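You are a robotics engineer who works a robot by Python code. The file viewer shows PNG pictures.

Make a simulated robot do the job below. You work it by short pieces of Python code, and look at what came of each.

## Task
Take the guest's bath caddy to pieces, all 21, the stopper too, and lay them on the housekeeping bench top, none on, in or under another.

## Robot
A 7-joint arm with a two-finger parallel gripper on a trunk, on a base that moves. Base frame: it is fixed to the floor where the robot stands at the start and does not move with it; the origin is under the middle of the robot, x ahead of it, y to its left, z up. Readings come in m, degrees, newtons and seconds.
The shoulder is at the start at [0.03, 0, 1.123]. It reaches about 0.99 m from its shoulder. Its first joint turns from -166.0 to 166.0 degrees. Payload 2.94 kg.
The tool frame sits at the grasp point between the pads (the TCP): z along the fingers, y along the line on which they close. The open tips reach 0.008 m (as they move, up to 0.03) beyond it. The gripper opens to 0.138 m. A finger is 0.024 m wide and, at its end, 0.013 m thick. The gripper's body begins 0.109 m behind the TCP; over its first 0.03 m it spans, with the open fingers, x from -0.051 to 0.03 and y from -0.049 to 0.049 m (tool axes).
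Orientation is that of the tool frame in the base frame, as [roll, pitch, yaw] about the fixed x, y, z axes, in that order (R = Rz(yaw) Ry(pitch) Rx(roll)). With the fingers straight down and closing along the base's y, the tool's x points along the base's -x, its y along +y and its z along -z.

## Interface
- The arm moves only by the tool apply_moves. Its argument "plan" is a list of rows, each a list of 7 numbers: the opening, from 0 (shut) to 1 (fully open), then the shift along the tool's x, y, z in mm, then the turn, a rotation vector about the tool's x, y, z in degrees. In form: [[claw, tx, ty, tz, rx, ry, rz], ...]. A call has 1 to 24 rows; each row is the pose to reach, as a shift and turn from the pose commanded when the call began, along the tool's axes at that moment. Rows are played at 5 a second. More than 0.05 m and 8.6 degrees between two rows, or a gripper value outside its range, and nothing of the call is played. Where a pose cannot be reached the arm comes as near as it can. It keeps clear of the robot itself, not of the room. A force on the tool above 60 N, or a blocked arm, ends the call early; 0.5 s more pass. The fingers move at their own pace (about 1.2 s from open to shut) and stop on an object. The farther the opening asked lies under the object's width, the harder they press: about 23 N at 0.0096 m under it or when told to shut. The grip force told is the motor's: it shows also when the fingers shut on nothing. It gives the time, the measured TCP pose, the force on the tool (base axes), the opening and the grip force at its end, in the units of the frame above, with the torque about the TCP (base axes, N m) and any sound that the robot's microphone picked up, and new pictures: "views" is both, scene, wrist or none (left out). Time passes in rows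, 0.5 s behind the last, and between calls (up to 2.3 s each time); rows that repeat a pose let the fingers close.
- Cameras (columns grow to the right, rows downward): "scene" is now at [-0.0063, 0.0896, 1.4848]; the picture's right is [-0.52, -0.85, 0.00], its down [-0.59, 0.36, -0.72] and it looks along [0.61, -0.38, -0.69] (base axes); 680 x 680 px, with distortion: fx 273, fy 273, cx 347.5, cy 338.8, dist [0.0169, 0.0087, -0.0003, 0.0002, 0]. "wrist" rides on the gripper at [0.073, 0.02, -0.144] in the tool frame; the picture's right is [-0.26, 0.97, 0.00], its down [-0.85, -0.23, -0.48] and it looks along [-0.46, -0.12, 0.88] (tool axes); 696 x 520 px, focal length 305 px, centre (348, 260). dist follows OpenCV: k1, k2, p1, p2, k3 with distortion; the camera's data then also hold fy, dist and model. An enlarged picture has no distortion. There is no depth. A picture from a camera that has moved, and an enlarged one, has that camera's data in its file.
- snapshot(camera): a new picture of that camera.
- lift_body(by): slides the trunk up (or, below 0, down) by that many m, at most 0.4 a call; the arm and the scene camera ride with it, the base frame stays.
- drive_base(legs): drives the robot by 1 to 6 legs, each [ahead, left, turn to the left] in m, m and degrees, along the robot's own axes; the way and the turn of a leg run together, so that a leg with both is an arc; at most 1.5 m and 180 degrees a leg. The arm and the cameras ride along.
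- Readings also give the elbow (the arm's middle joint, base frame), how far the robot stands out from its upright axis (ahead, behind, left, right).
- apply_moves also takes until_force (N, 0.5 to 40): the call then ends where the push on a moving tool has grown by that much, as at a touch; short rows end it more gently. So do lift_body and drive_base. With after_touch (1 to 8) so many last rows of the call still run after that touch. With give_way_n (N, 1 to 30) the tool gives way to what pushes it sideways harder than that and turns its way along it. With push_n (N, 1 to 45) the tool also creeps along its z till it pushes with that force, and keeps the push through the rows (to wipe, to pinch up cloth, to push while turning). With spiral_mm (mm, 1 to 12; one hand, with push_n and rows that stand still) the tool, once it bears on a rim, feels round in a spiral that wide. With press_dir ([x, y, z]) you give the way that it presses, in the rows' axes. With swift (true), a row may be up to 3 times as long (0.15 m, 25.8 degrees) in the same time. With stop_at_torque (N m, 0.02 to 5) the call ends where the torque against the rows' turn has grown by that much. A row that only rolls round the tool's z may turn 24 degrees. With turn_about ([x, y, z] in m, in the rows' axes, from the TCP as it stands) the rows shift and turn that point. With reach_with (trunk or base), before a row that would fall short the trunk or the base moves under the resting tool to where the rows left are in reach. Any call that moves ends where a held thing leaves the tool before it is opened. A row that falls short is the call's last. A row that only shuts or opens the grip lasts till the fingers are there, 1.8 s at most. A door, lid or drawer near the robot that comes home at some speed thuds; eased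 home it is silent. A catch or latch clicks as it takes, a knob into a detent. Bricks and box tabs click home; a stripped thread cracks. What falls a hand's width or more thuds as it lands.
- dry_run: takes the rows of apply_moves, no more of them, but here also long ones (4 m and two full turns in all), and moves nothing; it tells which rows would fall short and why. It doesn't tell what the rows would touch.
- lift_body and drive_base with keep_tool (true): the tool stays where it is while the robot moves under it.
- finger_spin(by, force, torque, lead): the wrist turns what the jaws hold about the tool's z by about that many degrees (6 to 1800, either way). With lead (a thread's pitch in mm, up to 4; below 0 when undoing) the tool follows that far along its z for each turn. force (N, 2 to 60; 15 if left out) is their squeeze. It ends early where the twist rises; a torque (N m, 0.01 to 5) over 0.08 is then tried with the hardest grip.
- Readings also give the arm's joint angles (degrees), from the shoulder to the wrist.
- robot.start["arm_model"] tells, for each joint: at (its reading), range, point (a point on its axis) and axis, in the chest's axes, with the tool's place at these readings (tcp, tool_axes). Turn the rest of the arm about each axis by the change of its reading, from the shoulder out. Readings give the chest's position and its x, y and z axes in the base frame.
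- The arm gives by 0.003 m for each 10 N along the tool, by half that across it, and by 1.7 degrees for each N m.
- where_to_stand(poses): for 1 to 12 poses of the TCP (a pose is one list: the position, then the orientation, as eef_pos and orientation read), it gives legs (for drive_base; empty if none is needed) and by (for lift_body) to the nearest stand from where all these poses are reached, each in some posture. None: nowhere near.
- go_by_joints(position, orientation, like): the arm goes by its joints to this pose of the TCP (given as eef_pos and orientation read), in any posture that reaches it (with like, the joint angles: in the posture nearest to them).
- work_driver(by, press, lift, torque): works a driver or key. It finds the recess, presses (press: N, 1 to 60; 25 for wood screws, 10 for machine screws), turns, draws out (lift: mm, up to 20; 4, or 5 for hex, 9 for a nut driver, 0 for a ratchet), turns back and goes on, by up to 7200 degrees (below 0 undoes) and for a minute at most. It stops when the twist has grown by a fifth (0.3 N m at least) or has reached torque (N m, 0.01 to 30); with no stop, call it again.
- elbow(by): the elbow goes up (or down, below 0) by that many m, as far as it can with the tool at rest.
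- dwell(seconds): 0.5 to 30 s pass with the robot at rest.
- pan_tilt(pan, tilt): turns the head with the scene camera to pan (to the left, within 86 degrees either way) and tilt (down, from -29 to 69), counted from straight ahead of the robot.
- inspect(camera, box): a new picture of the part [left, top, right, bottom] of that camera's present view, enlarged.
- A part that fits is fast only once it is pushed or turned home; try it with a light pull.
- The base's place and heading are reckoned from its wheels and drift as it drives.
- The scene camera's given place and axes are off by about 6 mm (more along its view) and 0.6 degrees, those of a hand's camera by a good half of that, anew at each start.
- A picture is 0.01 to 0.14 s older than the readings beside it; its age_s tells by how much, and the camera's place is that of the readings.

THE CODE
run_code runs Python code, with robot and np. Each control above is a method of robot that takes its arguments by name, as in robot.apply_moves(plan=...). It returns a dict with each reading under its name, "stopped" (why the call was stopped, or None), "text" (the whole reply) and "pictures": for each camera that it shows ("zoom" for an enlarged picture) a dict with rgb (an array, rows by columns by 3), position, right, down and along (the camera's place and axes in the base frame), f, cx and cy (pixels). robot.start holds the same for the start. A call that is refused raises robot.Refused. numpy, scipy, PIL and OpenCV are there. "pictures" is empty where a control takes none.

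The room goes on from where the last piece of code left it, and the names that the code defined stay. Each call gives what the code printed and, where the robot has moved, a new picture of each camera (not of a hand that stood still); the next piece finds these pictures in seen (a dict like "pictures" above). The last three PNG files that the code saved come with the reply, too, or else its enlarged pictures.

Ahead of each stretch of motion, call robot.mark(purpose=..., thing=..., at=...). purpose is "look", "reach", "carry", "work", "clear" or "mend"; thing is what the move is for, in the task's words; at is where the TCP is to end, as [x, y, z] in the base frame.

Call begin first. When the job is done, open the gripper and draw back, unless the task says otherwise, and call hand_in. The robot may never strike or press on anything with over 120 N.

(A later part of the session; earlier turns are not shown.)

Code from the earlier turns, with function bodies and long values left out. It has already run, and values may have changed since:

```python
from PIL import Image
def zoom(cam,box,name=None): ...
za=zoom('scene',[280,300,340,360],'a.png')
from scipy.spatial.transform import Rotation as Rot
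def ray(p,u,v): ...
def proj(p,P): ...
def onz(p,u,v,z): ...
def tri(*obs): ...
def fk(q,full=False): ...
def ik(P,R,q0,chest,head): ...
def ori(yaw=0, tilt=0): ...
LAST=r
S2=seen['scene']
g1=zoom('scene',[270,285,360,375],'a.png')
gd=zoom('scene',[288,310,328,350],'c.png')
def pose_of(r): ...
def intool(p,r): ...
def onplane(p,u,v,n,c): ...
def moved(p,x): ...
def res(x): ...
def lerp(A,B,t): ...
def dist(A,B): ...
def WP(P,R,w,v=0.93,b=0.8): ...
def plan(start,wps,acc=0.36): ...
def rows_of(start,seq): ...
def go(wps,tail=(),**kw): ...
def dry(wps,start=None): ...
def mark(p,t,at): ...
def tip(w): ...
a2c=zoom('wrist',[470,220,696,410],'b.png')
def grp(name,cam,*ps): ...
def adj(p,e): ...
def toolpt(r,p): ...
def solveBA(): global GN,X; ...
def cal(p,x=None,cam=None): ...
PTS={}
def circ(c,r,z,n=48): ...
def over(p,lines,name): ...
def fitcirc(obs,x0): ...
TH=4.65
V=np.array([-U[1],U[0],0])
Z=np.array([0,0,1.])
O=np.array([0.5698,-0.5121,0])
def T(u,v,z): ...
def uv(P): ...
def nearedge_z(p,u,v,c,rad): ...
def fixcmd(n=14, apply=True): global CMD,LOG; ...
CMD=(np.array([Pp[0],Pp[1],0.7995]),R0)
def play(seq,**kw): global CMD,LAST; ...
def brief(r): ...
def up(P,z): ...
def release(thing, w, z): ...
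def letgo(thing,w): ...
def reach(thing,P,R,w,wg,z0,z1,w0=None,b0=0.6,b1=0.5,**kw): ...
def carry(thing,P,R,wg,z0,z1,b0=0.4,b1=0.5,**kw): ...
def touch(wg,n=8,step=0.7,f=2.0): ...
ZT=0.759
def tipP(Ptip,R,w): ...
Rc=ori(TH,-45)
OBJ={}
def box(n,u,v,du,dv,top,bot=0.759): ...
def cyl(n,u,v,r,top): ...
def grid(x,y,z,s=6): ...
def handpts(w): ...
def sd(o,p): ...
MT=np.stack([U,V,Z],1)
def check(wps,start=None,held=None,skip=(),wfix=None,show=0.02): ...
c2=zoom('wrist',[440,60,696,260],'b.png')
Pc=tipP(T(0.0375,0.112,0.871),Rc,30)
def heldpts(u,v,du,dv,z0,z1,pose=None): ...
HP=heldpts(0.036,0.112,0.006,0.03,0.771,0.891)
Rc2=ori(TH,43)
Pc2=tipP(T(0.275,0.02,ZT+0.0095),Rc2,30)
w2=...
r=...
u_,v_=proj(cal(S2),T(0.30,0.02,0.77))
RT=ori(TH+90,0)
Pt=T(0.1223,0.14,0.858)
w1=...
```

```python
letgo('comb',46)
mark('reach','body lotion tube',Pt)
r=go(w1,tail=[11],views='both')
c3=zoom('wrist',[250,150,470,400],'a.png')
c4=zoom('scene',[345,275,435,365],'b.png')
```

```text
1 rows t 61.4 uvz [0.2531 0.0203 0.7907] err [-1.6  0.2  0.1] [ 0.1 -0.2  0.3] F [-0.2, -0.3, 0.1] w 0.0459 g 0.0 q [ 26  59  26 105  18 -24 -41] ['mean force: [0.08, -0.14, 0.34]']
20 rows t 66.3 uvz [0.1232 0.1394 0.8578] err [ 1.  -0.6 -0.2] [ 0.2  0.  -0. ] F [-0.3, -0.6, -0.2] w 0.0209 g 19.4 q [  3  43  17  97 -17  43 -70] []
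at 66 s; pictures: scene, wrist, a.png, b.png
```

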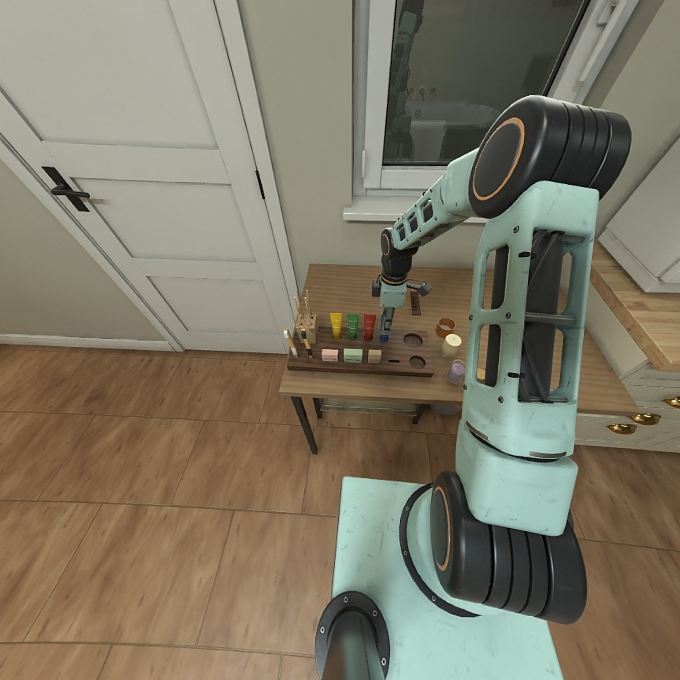

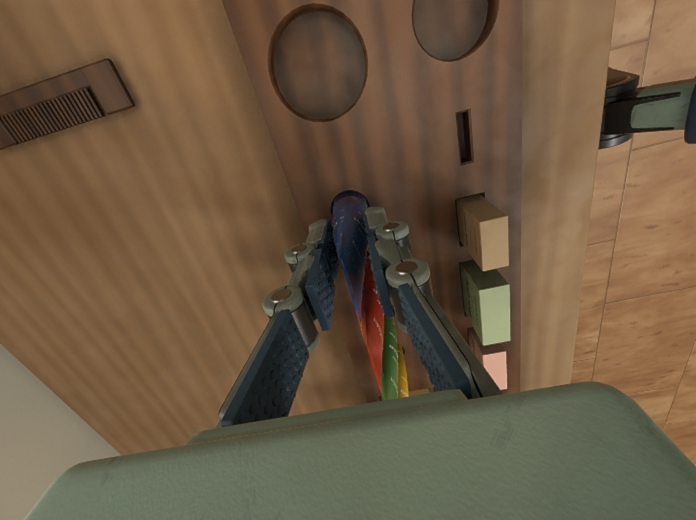

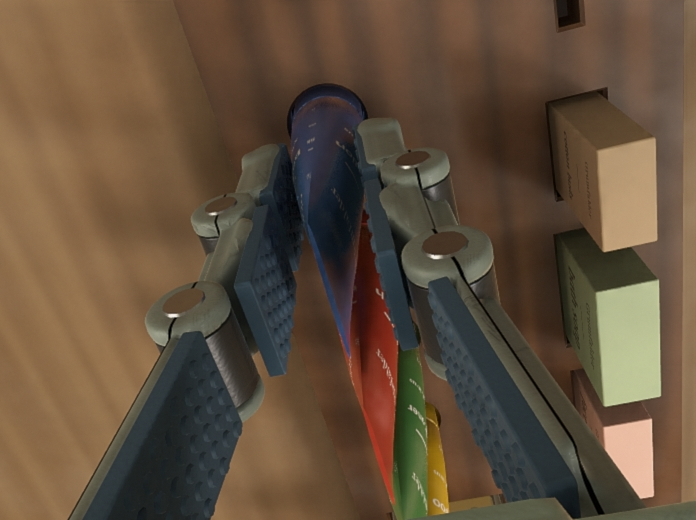

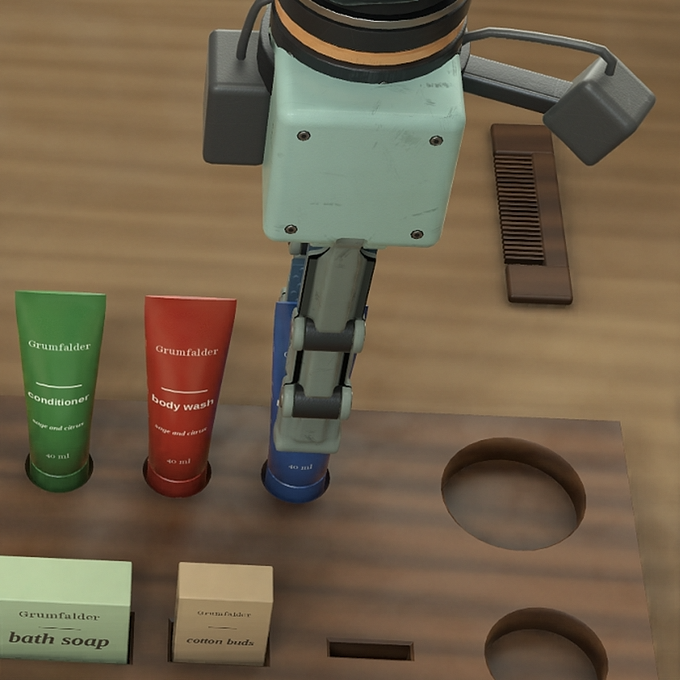

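```python
r=carry('body lotion tube',T(0.225,0.095,0.848),RT,11,0.898,0.892,b0=0.35,b1=0.25)
r=touch(11)
c3=zoom('wrist',[250,150,470,400],'a.png')
c4=zoom('scene',[345,275,435,365],'b.png')
```

```text
8 rows t 68.4 uvz [0.2244 0.095  0.8473] err [-0.6 -0.  -0.7] [ 0.2 -0.1 -0.1] F [-0.3, -0.5, -0.1] w 0.0209 g 19.5 q [  6  57  17  70 -17  55 -78] []
8 rows t 70.4 uvz [0.2249 0.0938 0.8445] err [ 0.  -1.2  0. ] [0.3 0.  0. ] F [-0.3, -0.3, 0.7] w 0.0209 g 18.8 q [  6  58  17  70 -17  55 -78] ["stopped in row 8: the force on the tool changed by as much as was asked; the commanded pose now lies on the row's line, as far along as the tool got"]
at 70 s; pictures: scene, wrist, a.png, b.png
```

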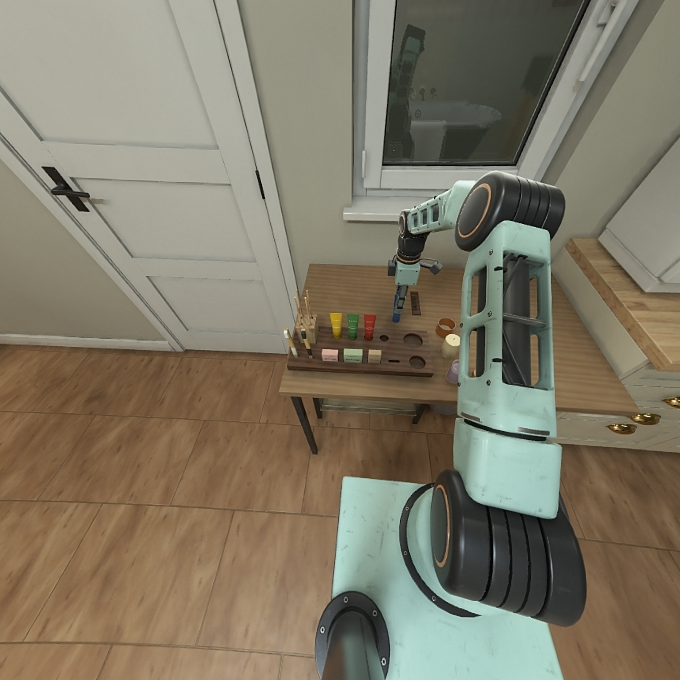

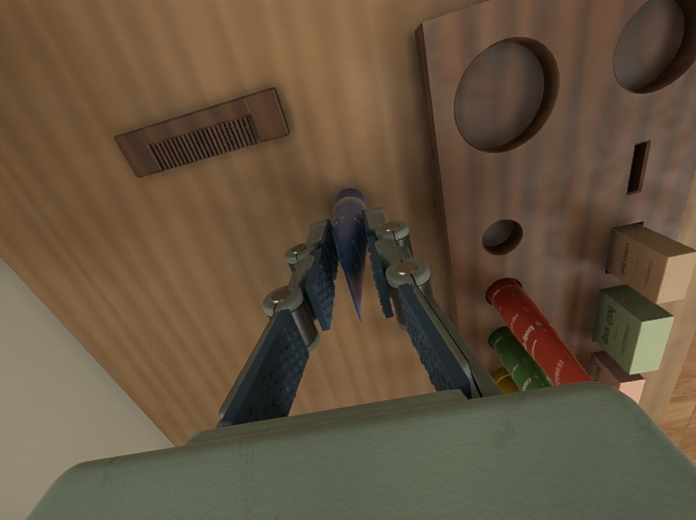

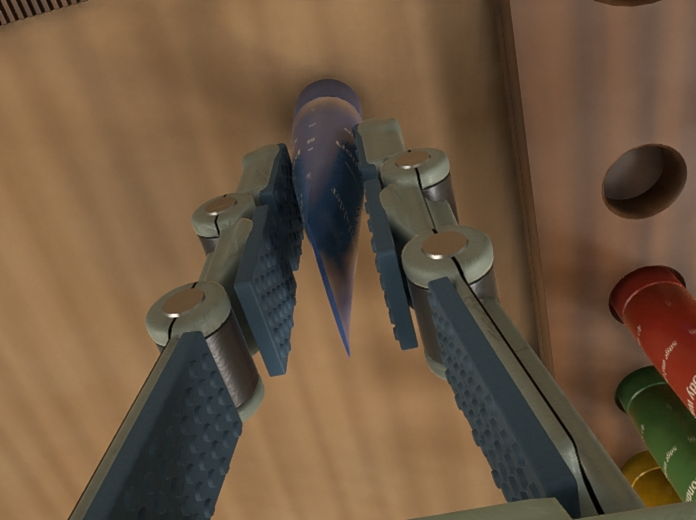

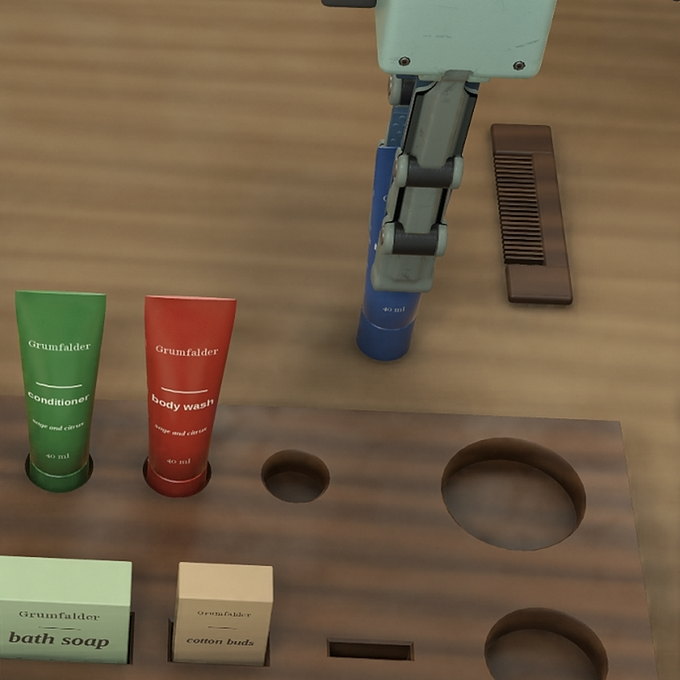

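```python
def reach(thing,P,R,w,wg,z0,z1,w0=None,b0=0.6,b1=0.5,minc=0.004,**kw):
    wps=[WP(up(CMD[0],z0),CMD[1],w0 or w,b=(b0,1.2)),WP(up(P,z1),R,w,b=(1.2,b1)),WP(P,R,w,v=0.55)]
    o=check(wps); assert min(v[0] for k,v in o.items() if k[1] not in('bench','tray'))>minc
    mark('reach',thing,P)
    return go(wps,tail=[] if wg is None else [wg],**kw)
box('blue',0.225,0.095,0.022,0.035,0.88)
letgo('body lotion tube',42)
r=reach('body wash tube',T(0.1223,0.19,0.858),RT,42,11,0.945,0.955,b0=0.55,b1=0.55,views='both')
c4=zoom('scene',[330,270,430,370],'b.png')
```

```text
1 rows t 70.9 uvz [0.2248 0.0938 0.8445] err [-0.1 -1.2  0. ] [0.3 0.1 0.1] F [0.1, -0.2, -0.8] w 0.0415 g 0.0 q [  6  58  17  70 -17  55 -78] ['mean force: [0.27, 0.34, -0.09]']
11 rows; near: {'hand-blue': (9.6, 2.5), 'hand-red': (10.5, 7.5)}
12 rows t 74.2 uvz [0.122  0.1899 0.8563] err [-0.3 -0.1 -1.7] [ 0.3  0.  -0. ] F [0.2, 0.2, 0.1] w 0.021 g 20.7 q [ -2  44  17  95 -17  44 -64] []
at 74 s; pictures: scene, wrist, b.png
```

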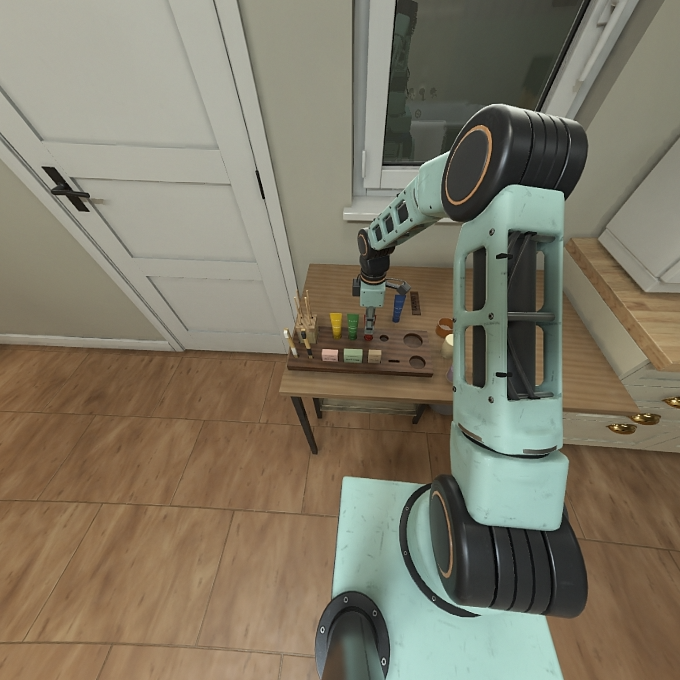

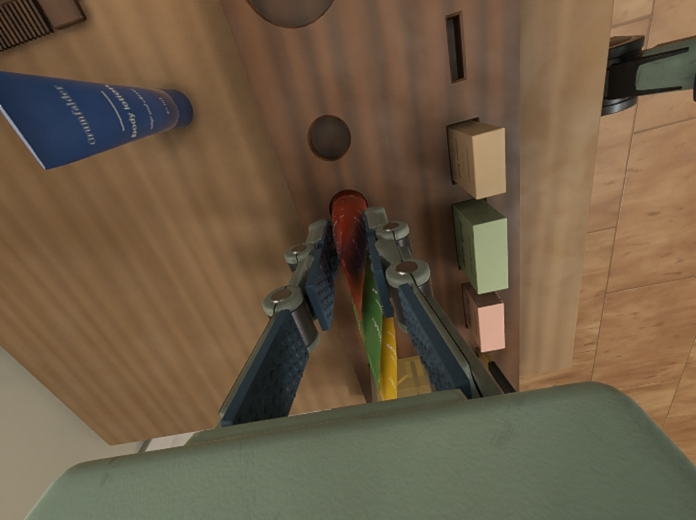

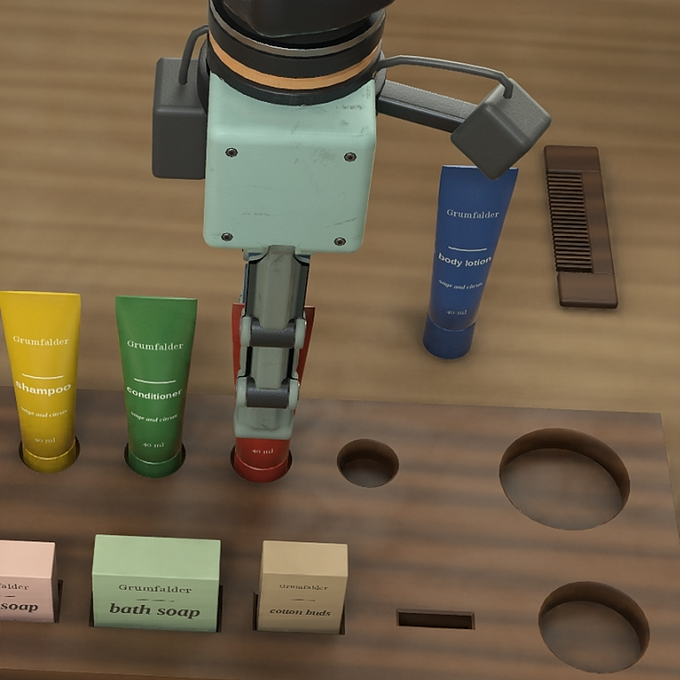

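```python
r=carry('body wash tube',T(0.225,0.152,0.8462),RT,11,0.898,0.892,b0=0.35,b1=0.25)
r=touch(11); assert r['stopped'] and r['width']>0.017
box('red',0.225,0.152,0.022,0.035,0.88)
letgo('body wash tube',42)
r=reach('conditioner tube',T(0.1223,0.24,0.858),RT,42,11,0.945,0.955,b0=0.55,b1=0.55); assert 0.018<r['width']<0.024
r=carry('conditioner tube',T(0.225,0.209,0.8462),RT,11,0.898,0.892,b0=0.35,b1=0.25)
r=touch(11); assert r['stopped'] and r['width']>0.017
box('green',0.225,0.209,0.022,0.035,0.88)
c4=zoom('scene',[320,260,430,370],'b.png')
```

```text
8 rows t 76.2 uvz [0.2256 0.1521 0.8446] err [ 0.6  0.2 -1.6] [ 0.1 -0.1  0. ] F [0.2, -0.1, -0.7] w 0.021 g 20.7 q [  0  58  17  68 -18  56 -73] []
8 rows t 77.9 uvz [0.2248 0.1529 0.8447] err [-0.2  0.9  0. ] [ 0.2 -0.1  0. ] F [-0.5, 0.0, -0.4] w 0.021 g 20.3 q [  0  58  17  68 -18  56 -73] ["stopped in row 6: the force on the tool changed by as much as was asked; the commanded pose now lies on the row's line, as far along as the tool got"]
1 rows t 78.6 uvz [0.2248 0.1529 0.8447] err [-0.2  0.9  0. ] [ 0.2 -0.1  0. ] F [0.4, -0.7, -0.2] w 0.0415 g 0.0 q [  0  58  17  68 -18  56 -73] ['mean force: [0.1, 0.06, 0.05]']
11 rows; near: {'hand-red': (9.7, 2.5), 'hand-green': (10.6, 7.5)}
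12 rows t 81.9 uvz [0.1223 0.2391 0.8566] err [ 0.1 -0.9 -1.4] [ 0.1 -0.1  0. ] F [0.4, 0.2, 0.8] w 0.0209 g 21.0 q [ -7  46  18  92 -18  45 -59] []
8 rows t 84.0 uvz [0.2244 0.2097 0.8445] err [-0.6  0.6 -1.7] [ 0.1 -0.1  0. ] F [-0.5, 0.1, -1.3] w 0.0209 g 21.0 q [ -5  60  18  65 -18  58 -68] []
8 rows t 85.3 uvz [0.2241 0.2095 0.8441] err [-0.9  0.4  0. ] [ 0.1 -0.1  0. ] F [-0.3, -0.1, -0.7] w 0.0209 g 20.3 q [ -5  60  18  65 -18  58 -68] ["stopped in row 4: the force on the tool changed by as much as was asked; the commanded pose now lies on the row's line, as far along as the tool got"]
at 85 s; pictures: scene, wrist, b.png
```

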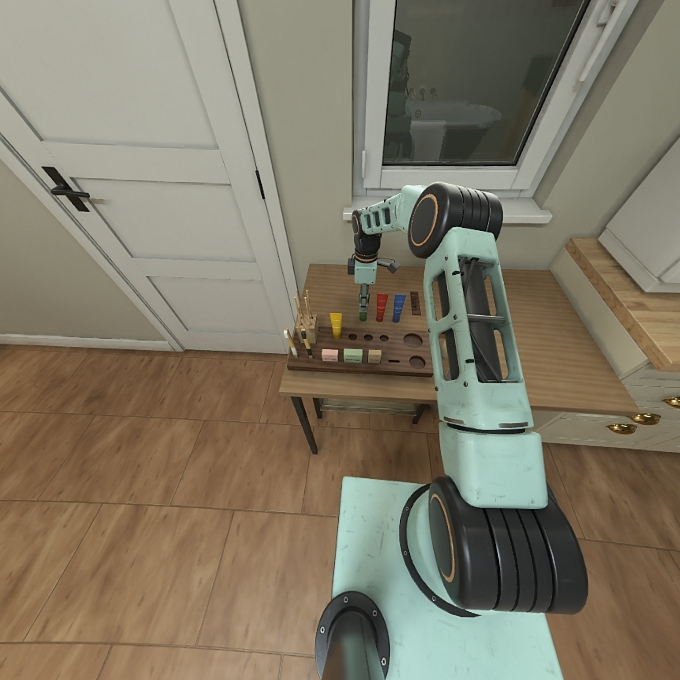

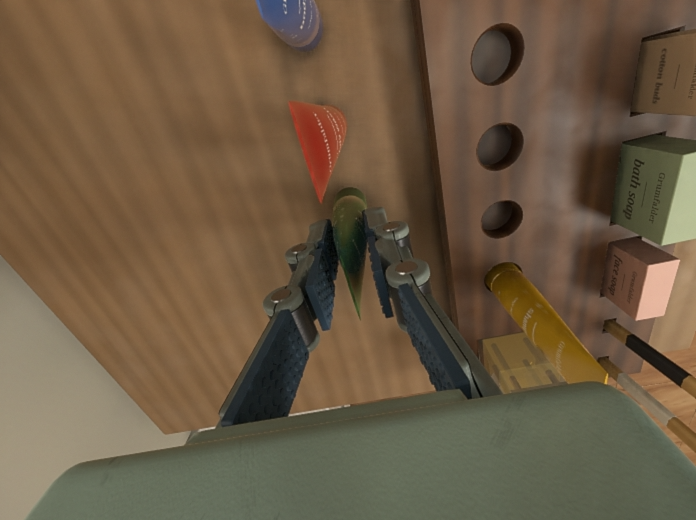

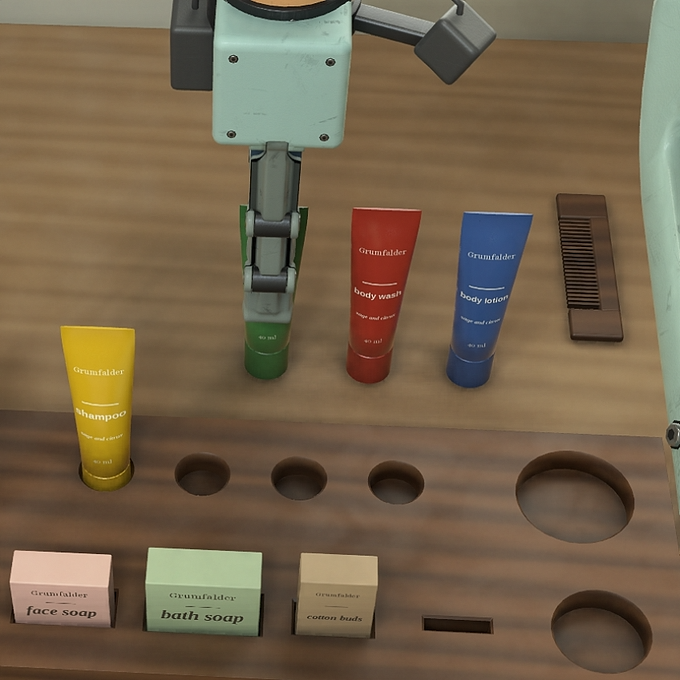

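```python
fixcmd(12)
letgo('conditioner tube',42)
r=reach('shampoo tube',T(0.1223,0.29,0.857),RT,42,11,0.945,0.955,b0=0.55,b1=0.55,views='wrist'); assert 0.018<r['width']<0.024
rY=r; WY=r['pictures']['wrist']; Image.fromarray(WY['rgb']).save('c.png')
d1=zoom('wrist',[430,230,660,400],'a.png')
r=carry('shampoo tube',T(0.225,0.266,0.8452),RT,11,0.897,0.891,b0=0.35,b1=0.25)
r=touch(11); assert r['stopped'] and r['width']>0.017
box('yellow',0.225,0.266,0.022,0.035,0.88)
c4=zoom('scene',[275,275,375,375],'b.png')
```

```text
cmd offset [-0.2  -0.1  -0.8   0.15 -0.06  0.04]
1 rows t 85.8 uvz [0.2241 0.2096 0.8441] err [-0.7  0.6  0.6] [-0. -0.  0.] F [-0.8, -0.6, 0.5] w 0.0416 g 0.1 q [ -5  60  18  65 -18  58 -68] ['mean force: [0.25, -0.27, 0.37]']
11 rows; near: {'hand-green': (9.6, 2.5), 'hand-yellow': (10.7, 7.5)}
12 rows t 89.6 uvz [0.1223 0.2895 0.8582] err [ 0.  -0.5  1.2] [0.1 0.  0. ] F [1.1, 0.2, -0.4] w 0.021 g 20.2 q [-12  48  18  87 -18  48 -55] []
8 rows t 91.6 uvz [0.2263 0.2667 0.8462] err [1.2 0.8 1. ] [0.1 0.  0. ] F [-0.3, 0.4, -0.4] w 0.021 g 20.2 q [-10  62  18  59 -18  61 -64] []
8 rows t 93.4 uvz [0.224  0.2658 0.8435] err [-1.  -0.3 -0. ] [ 0.  -0.   0.1] F [0.2, -0.7, -0.1] w 0.021 g 20.7 q [-10  62  18  60 -18  60 -64] ["stopped in row 6: the force on the tool changed by as much as was asked; the commanded pose now lies on the row's line, as far along as the tool got"]
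at 93 s; pictures: scene, wrist, c.png, a.png, b.png
```

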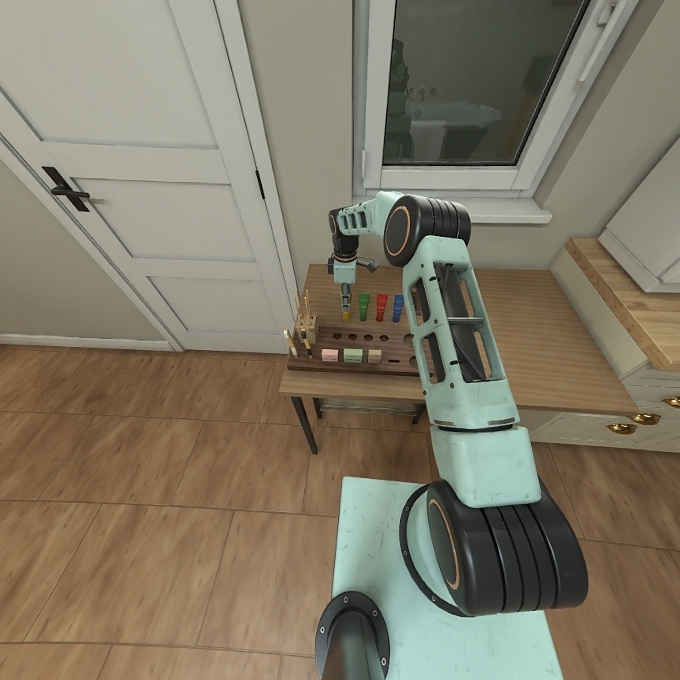

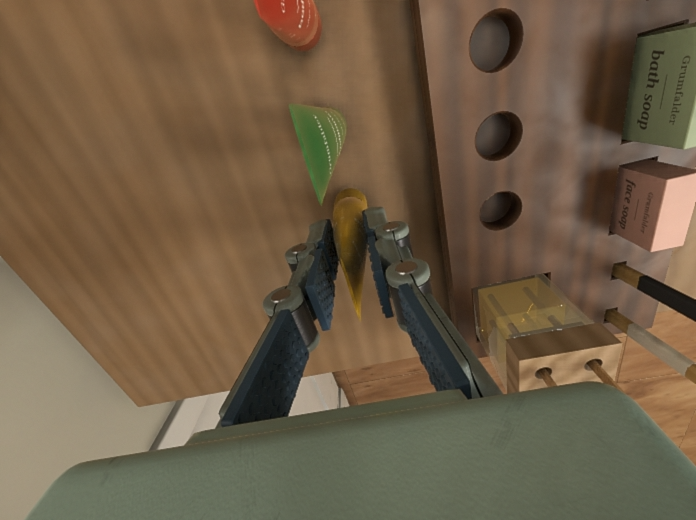

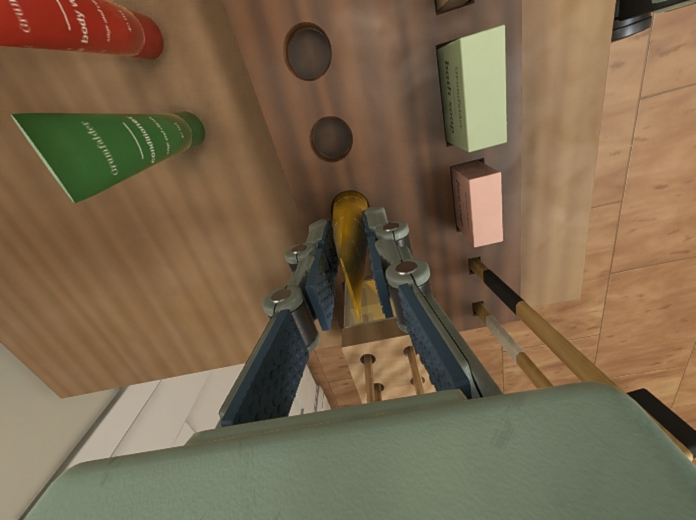

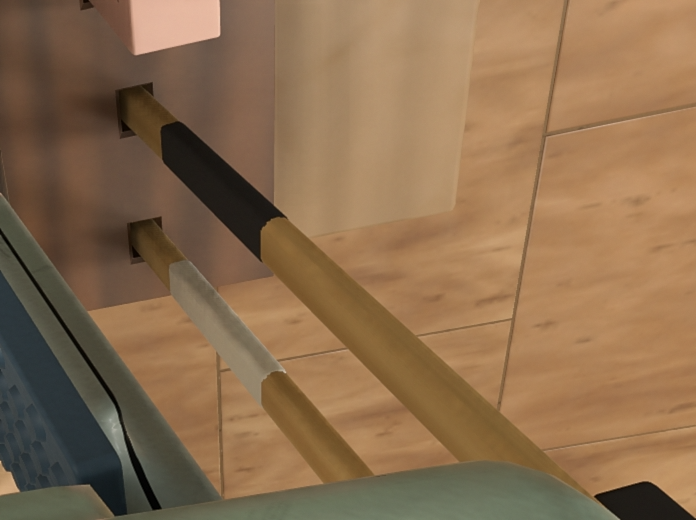

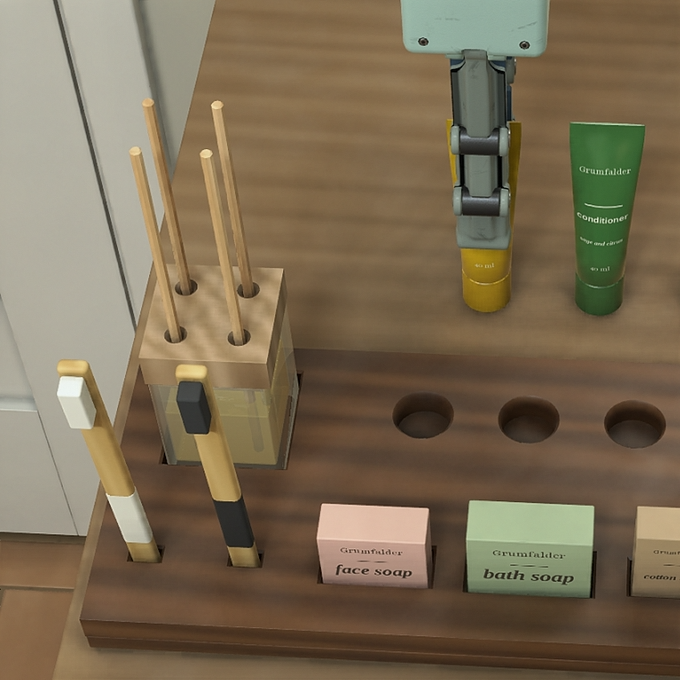

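```python
d2=zoom('wrist',[465,255,665,405],'a.png'); d3=zoom('wrist',[580,240,696,400],'b.png')
for n,ob in {'Bsock':[(d1,135,110),(g1,310,544),(c2,560,409)],'Wsock':[(d1,146,240),(g1,198,539)],'Bband':[(d1,276,235),(g1,291,475)],'Wband':[(d1,274,384),(g1,172,472)]}.items():
    P,e=tri(*[(cal(p),a,b) for p,a,b in ob]); PTS[n]=P; print(n,uv(P),e)
print([uv(onz(cal(d1),*p,0.785)) for p in [(116,90),(153,82),(120,138)]])
print('reed end',uv(tri((cal(gd),421,517),(cal(a2c),373,315),(cal(za),323,598))[0]))
```

```text
Bsock [0.0355 0.3619 0.7846] [1.2 0.3 0.9]
Wsock [0.0353 0.4072 0.7839] [0.8 0.8]
Bband [0.0268 0.3607 0.8432] [0.7 0.7]
Wband [0.0265 0.4065 0.8422] [0.4 0.4]
[array([0.0402, 0.3527, 0.785 ]), array([0.0305, 0.3527, 0.785 ]), array([0.0402, 0.3681, 0.785 ])]
reed end [0.1019 0.3666 0.7798]
at 93 s; pictures: a.png, b.png
```

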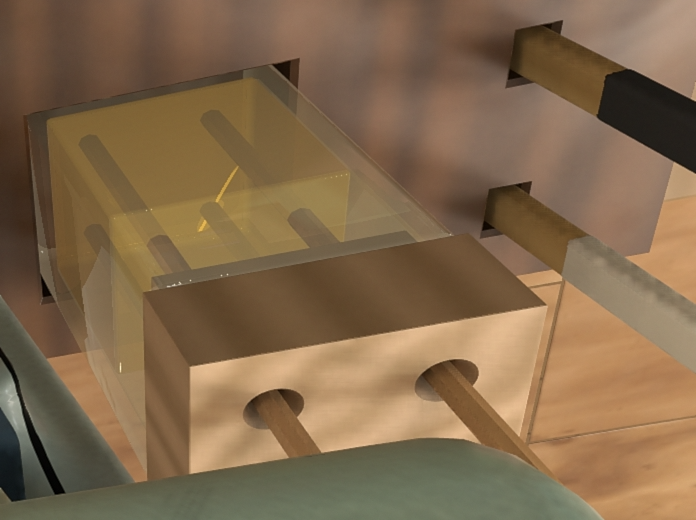

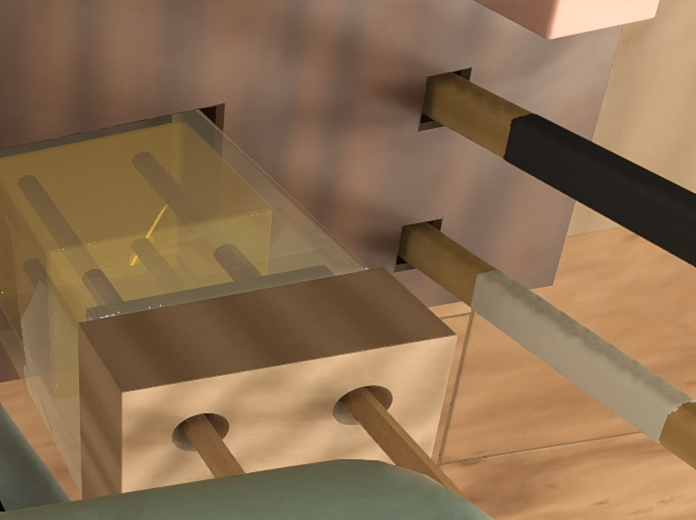

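```python
Rlean=Rot.from_rotvec(V*np.radians(-7.1)).as_matrix(); print(uv(O+Rlean@Z))
RB=Rlean@ori(TH+90,45); RL=ori(TH+90,-44)
def seg(n,a,b,r): OBJ[n]=('s',np.array(a),np.array(b),r)
_sd=sd
def sd(o,p):
    if o[0]!='s': return _sd(o,p)
    d=o[2]-o[1]; t=np.clip((p-o[1])@d/(d@d),0,1); return np.linalg.norm(p-o[1]-t[:,None]*d,axis=1)-o[3]
def bru(z): return 0.0355+(0.0162-0.0355)*(z-0.785)/(0.939-0.785)
for n,v in(('brB',0.3613),('brW',0.4066)):
    seg(n,[bru(.785),v,.785],[bru(.938),v,.938],0.006); seg(n+'h',[bru(.918)-.008,v,.917],[bru(.935)-.008,v,.933],0.006)
def side_reach(Pg,R,w,z0,w0,back=0.06,b0=0.55,via=None):
    wps=[WP(up(CMD[0],z0),CMD[1],w0,b=(b0,1.5))]
    if via: wps.append(WP(via[0],via[1],w,b=3))
    wps+=[WP(Pg-R[:,2]*back,R,w,b=(1.5,(back-0.025)/0.05)),WP(Pg,R,w,v=0.45)]
    return wps
Pg=tipP(T(bru(0.874),0.3613,0.874),RB,6)
w1=side_reach(Pg,RB,26,0.945,42)
check(w1,show=0.03); dry(w1)
HP=(heldpts(0,0,0.006,0.012,-0.104,0.067,pose=(O-ori(TH+90,45)[:,2]*tip(6),ori(TH+90,45))))
def side_carry(Pg,R,u,lift,b0,zt,v=-0.34,wd=6,RL=RL):
    Pp=tipP(T(u,v,zt),RL,wd)
    return [WP(Pg+(R@ori(0,45).T@Z)*lift,R,0,v=0.45,b=(b0,1.5)),WP(Pp+Z*0.09,RL,0,b=(2.5,1.3)),WP(Pp,RL,0,v=0.5)]
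w2=side_carry(Pg,RB,0.0,0.10,1.55,ZT+0.011)
o=check(w2,start=(Pg,RB),held=HP,skip=['brB','brBh'],wfix=6,show=0.04); dry(w2,start=(Pg,RB))
```

```text
[-0.1236 -0.      0.9923]
13 rows; near: {'hand-green': (28.3, 0.25), 'hand-yellow': (9.9, 2.75), 'hand-brB': (7.0, 12.75), 'hand-brBh': (13.0, 12.25)}
13 rows
every row is in reach
23 rows; near: {'hand-bench': (2.7, 23), 'hand-brW': (30.9, 1), 'hand-brWh': (31.3, 2), 'held-bench': (3.2, 23), 'held-tray': (-11.8, 0.25), 'held-jar': (8.2, 11.75), 'held-buds': (16.0, 7.75), 'held-bath': (25.3, 6.75), 'held-face': (23.3, 3.25), 'held-brW': (33.4, 0.25), 'held-brWh': (33.6, 0.5)}
23 rows
every row is in reach
at 93 s; pictures: scene, wrist
```

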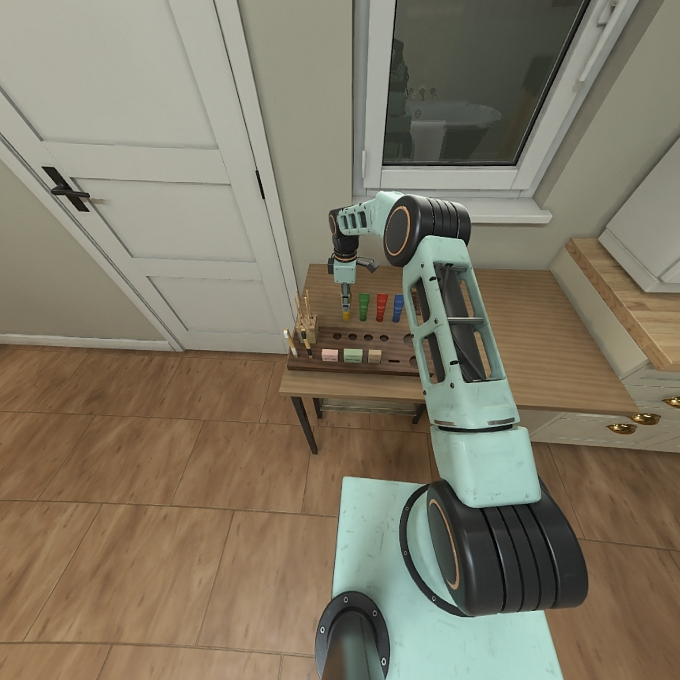

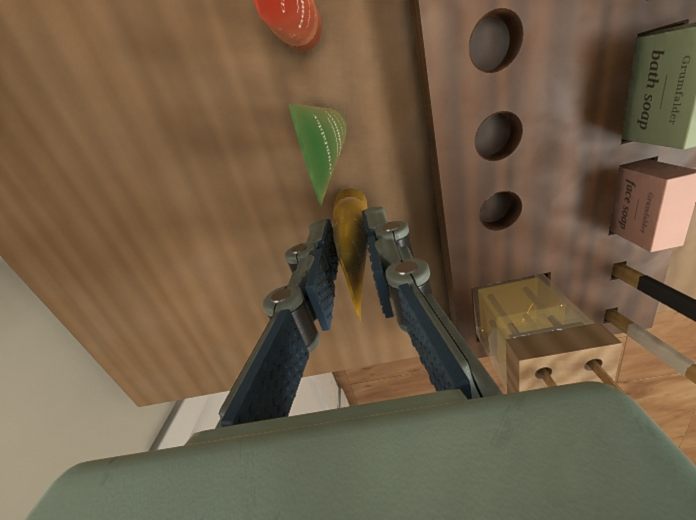

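```python
def side_carry(Pg,R,u,lift,b0,zt,v=-0.34,wd=6,RL=RL,zm=0.95):
    Pp=tipP(T(u,v,zt),RL,wd); Rm=ori(TH+90,-14); um=0.5*(u+uv(Pg)[0])
    return [WP(Pg+(R@ori(0,45).T@Z)*lift,R,0,v=0.5,b=(b0,1.5)),WP(tipP(T(um,-0.05,zm),Rm,wd),Rm,0,b=3),WP(Pp+Z*0.075,RL,0,b=(2.0,1.1)),WP(Pp,RL,0,v=0.6)]
w2=side_carry(Pg,RB,0.0,0.105,1.6,ZT+0.011)
o=check(w2,start=(Pg,RB),held=HP,skip=['brB','brBh'],wfix=6,show=0.04)
letgo('shampoo tube',42)
mark('reach','black toothbrush',Pg)
r=go(w1,tail=[0],views='both')
c3=zoom('wrist',[270,160,440,330],'a.png'); c4=zoom('scene',[275,290,365,380],'b.png')
```

```text
23 rows; near: {'hand-bench': (2.7, 23), 'hand-brW': (30.9, 1), 'hand-brWh': (31.1, 2), 'held-bench': (3.2, 23), 'held-tray': (-11.9, 0.25), 'held-face': (25.1, 2.75), 'held-brW': (33.4, 1), 'held-brWh': (33.6, 1)}
1 rows t 94.1 uvz [0.224  0.2658 0.8435] err [-1.  -0.3 -0. ] [ 0.  -0.   0.1] F [-0.1, -0.1, 0.3] w 0.0415 g 0.1 q [-10  62  18  60 -18  60 -64] ['mean force: [0.4, -0.09, 0.28]']
14 rows t 97.8 uvz [0.0227 0.3415 0.8928] err [ 0.8 -0.1 -0.7] [-0.   0.2  0.1] F [1.6, -0.1, 0.6] w 0.0059 g 22.3 q [  34   55   56  122   10   11 -100] []
at 98 s; pictures: scene, wrist, a.png, b.png
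```

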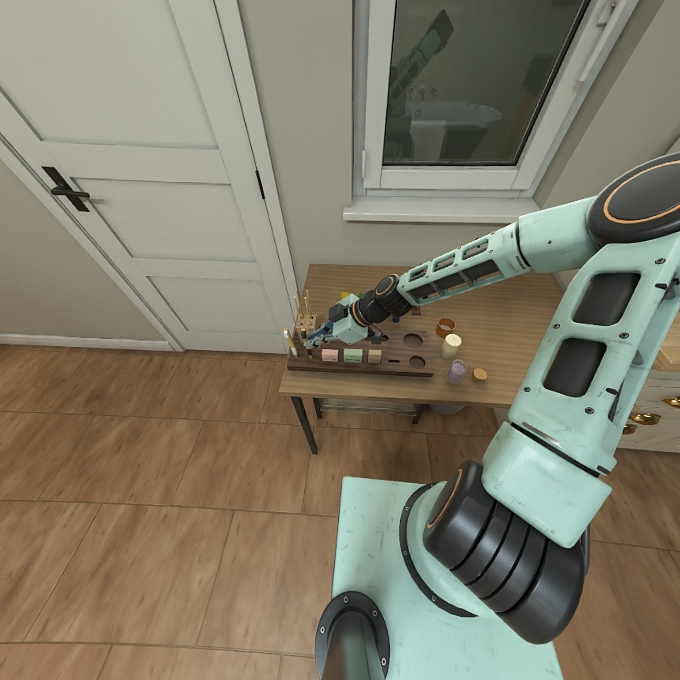

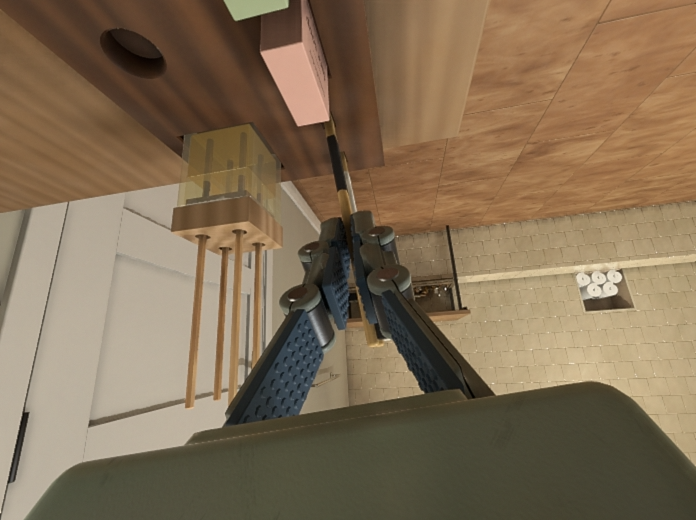

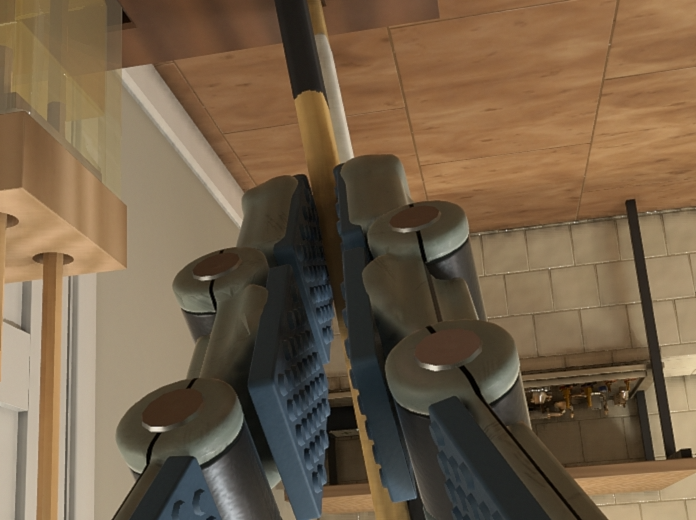

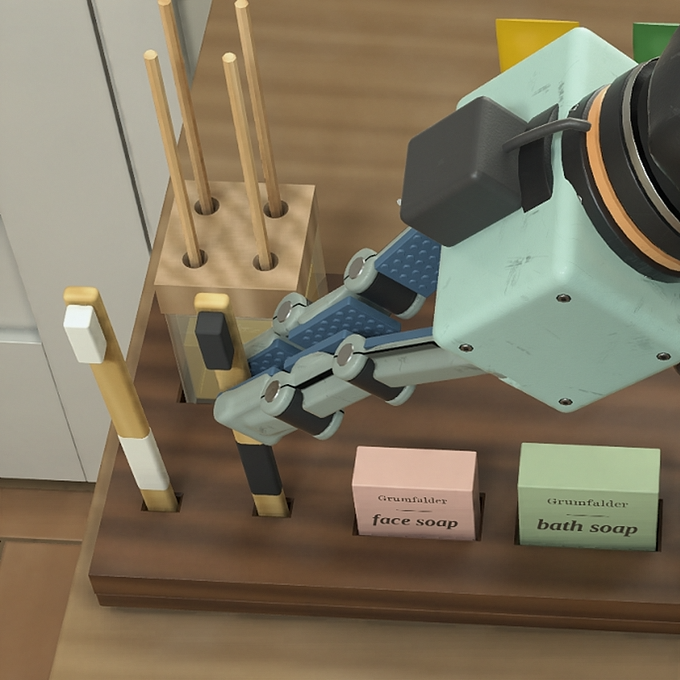

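```python
e1=zoom('wrist',[135,115,325,260],'a.png'); e2=zoom('wrist',[110,225,350,420],'c.png'); rE=LAST
print(LAST['elbow'])
mark('carry','black toothbrush',w2[-1]['T'][0])
r=go(w2); print(r['elbow'])
if not r['stopped']: r=touch(0,n=8,step=0.9,f=1.8)
c3=zoom('wrist',[230,40,490,360],'b.png')
```

```text
[0.4455, -0.6044, 1.3139]
23 rows t 102.8 uvz [-0.0006 -0.3212  0.7904] err [-0.6 -0.5  0.4] [ 0.2  0.  -0. ] F [0.8, -0.6, 0.6] w 0.0059 g 22.5 q [ 26  53   1 109 -98  39 -25] []
[0.4553, -0.5928, 1.311]
8 rows t 104.5 uvz [ 0.0002 -0.3204  0.7885] err [0.2 0.4 0. ] [-0.1  0.1 -0.1] F [-0.4, 1.2, 0.8] w 0.0059 g 22.2 q [ 26  54   0 109 -99  39 -24] ["stopped in row 6: the force on the tool changed by as much as was asked; the commanded pose now lies on the row's line, as far along as the tool got"]
at 105 s; pictures: scene, wrist, a.png, c.png, b.png
```

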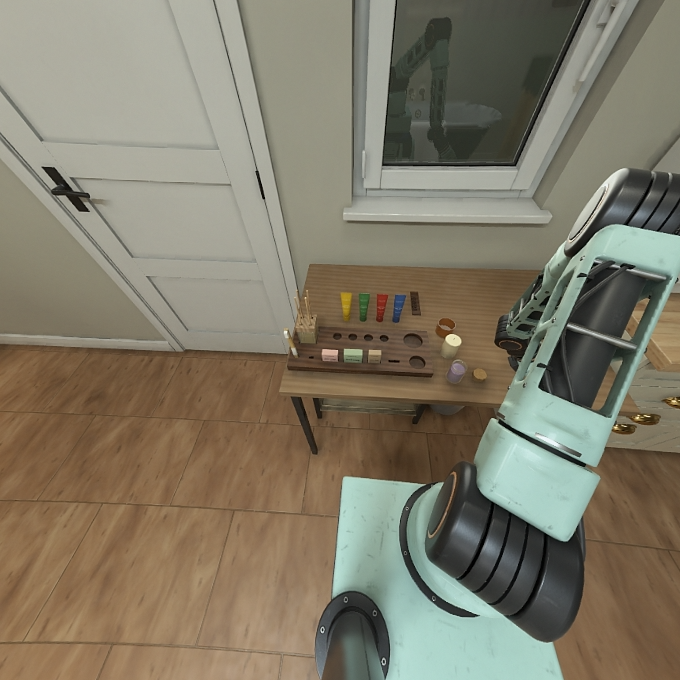

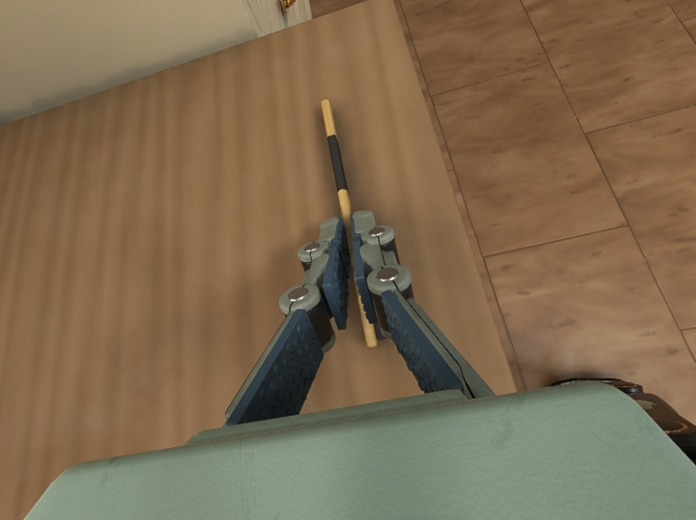

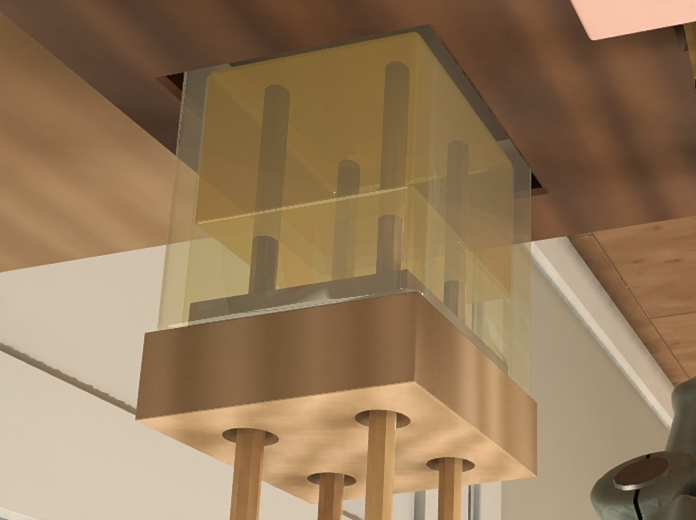

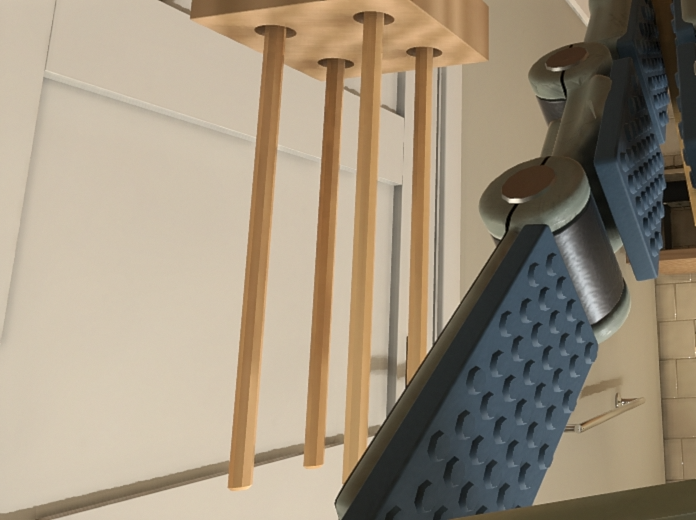

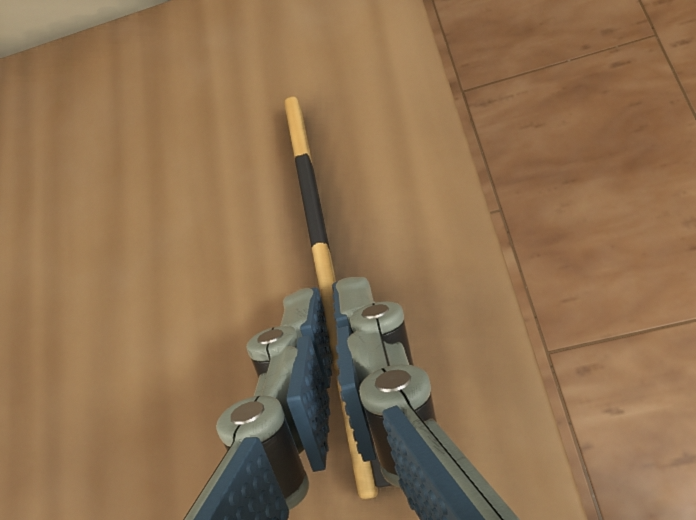

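```python
def letgo_low(thing,w=20):
    mark('clear',thing,CMD[0]+Z*0.001); return play([((CMD[0]+Z*0.001,CMD[1]),w)],views='wrist')
OBJ.pop('brBh'); seg('brB',[0,-0.274,0.765],[0,-0.444,0.765],0.004)
r=letgo_low('black toothbrush'); Image.fromarray(r['pictures']['wrist']['rgb']).save('a.png')
Pg=tipP(T(bru(0.874),0.4066,0.874),RB,6)
Rm=ori(TH+90,0)
w1=side_reach(Pg,RB,26,0.85,20,b0=0.8,via=(T(0.01,0.02,0.935),Rm))
o=check(w1,show=0.03); assert min(v[0] for k,v in o.items() if k[1]!='bench')>0.004
mark('reach','white toothbrush',Pg)
r=go(w1,tail=[0],views='both')
c4=zoom('scene',[265,290,355,380],'b.png')
```

```text
1 rows t 105.2 uvz [ 0.0013 -0.3201  0.7883] err [ 1.2  0.8 -1.2] [-0.1  0.1 -0.1] F [-0.6, -0.2, 0.5] w 0.0197 g 0.1 q [ 26  54   1 109 -98  39 -25] []
21 rows; near: {'hand-bench': (3.9, 0.25), 'hand-brB': (6.0, 0.25), 'hand-brW': (7.0, 20.75), 'hand-brWh': (13.0, 20.25)}
22 rows t 110.4 uvz [0.0238 0.3875 0.8924] err [ 1.8  0.7 -1.1] [ 0.1 -0.1  0.1] F [0.8, -0.2, 0.5] w 0.0058 g 22.2 q [ 27  57  57 120  -6   8 -81] []
at 110 s; pictures: scene, wrist, a.png, b.png
```

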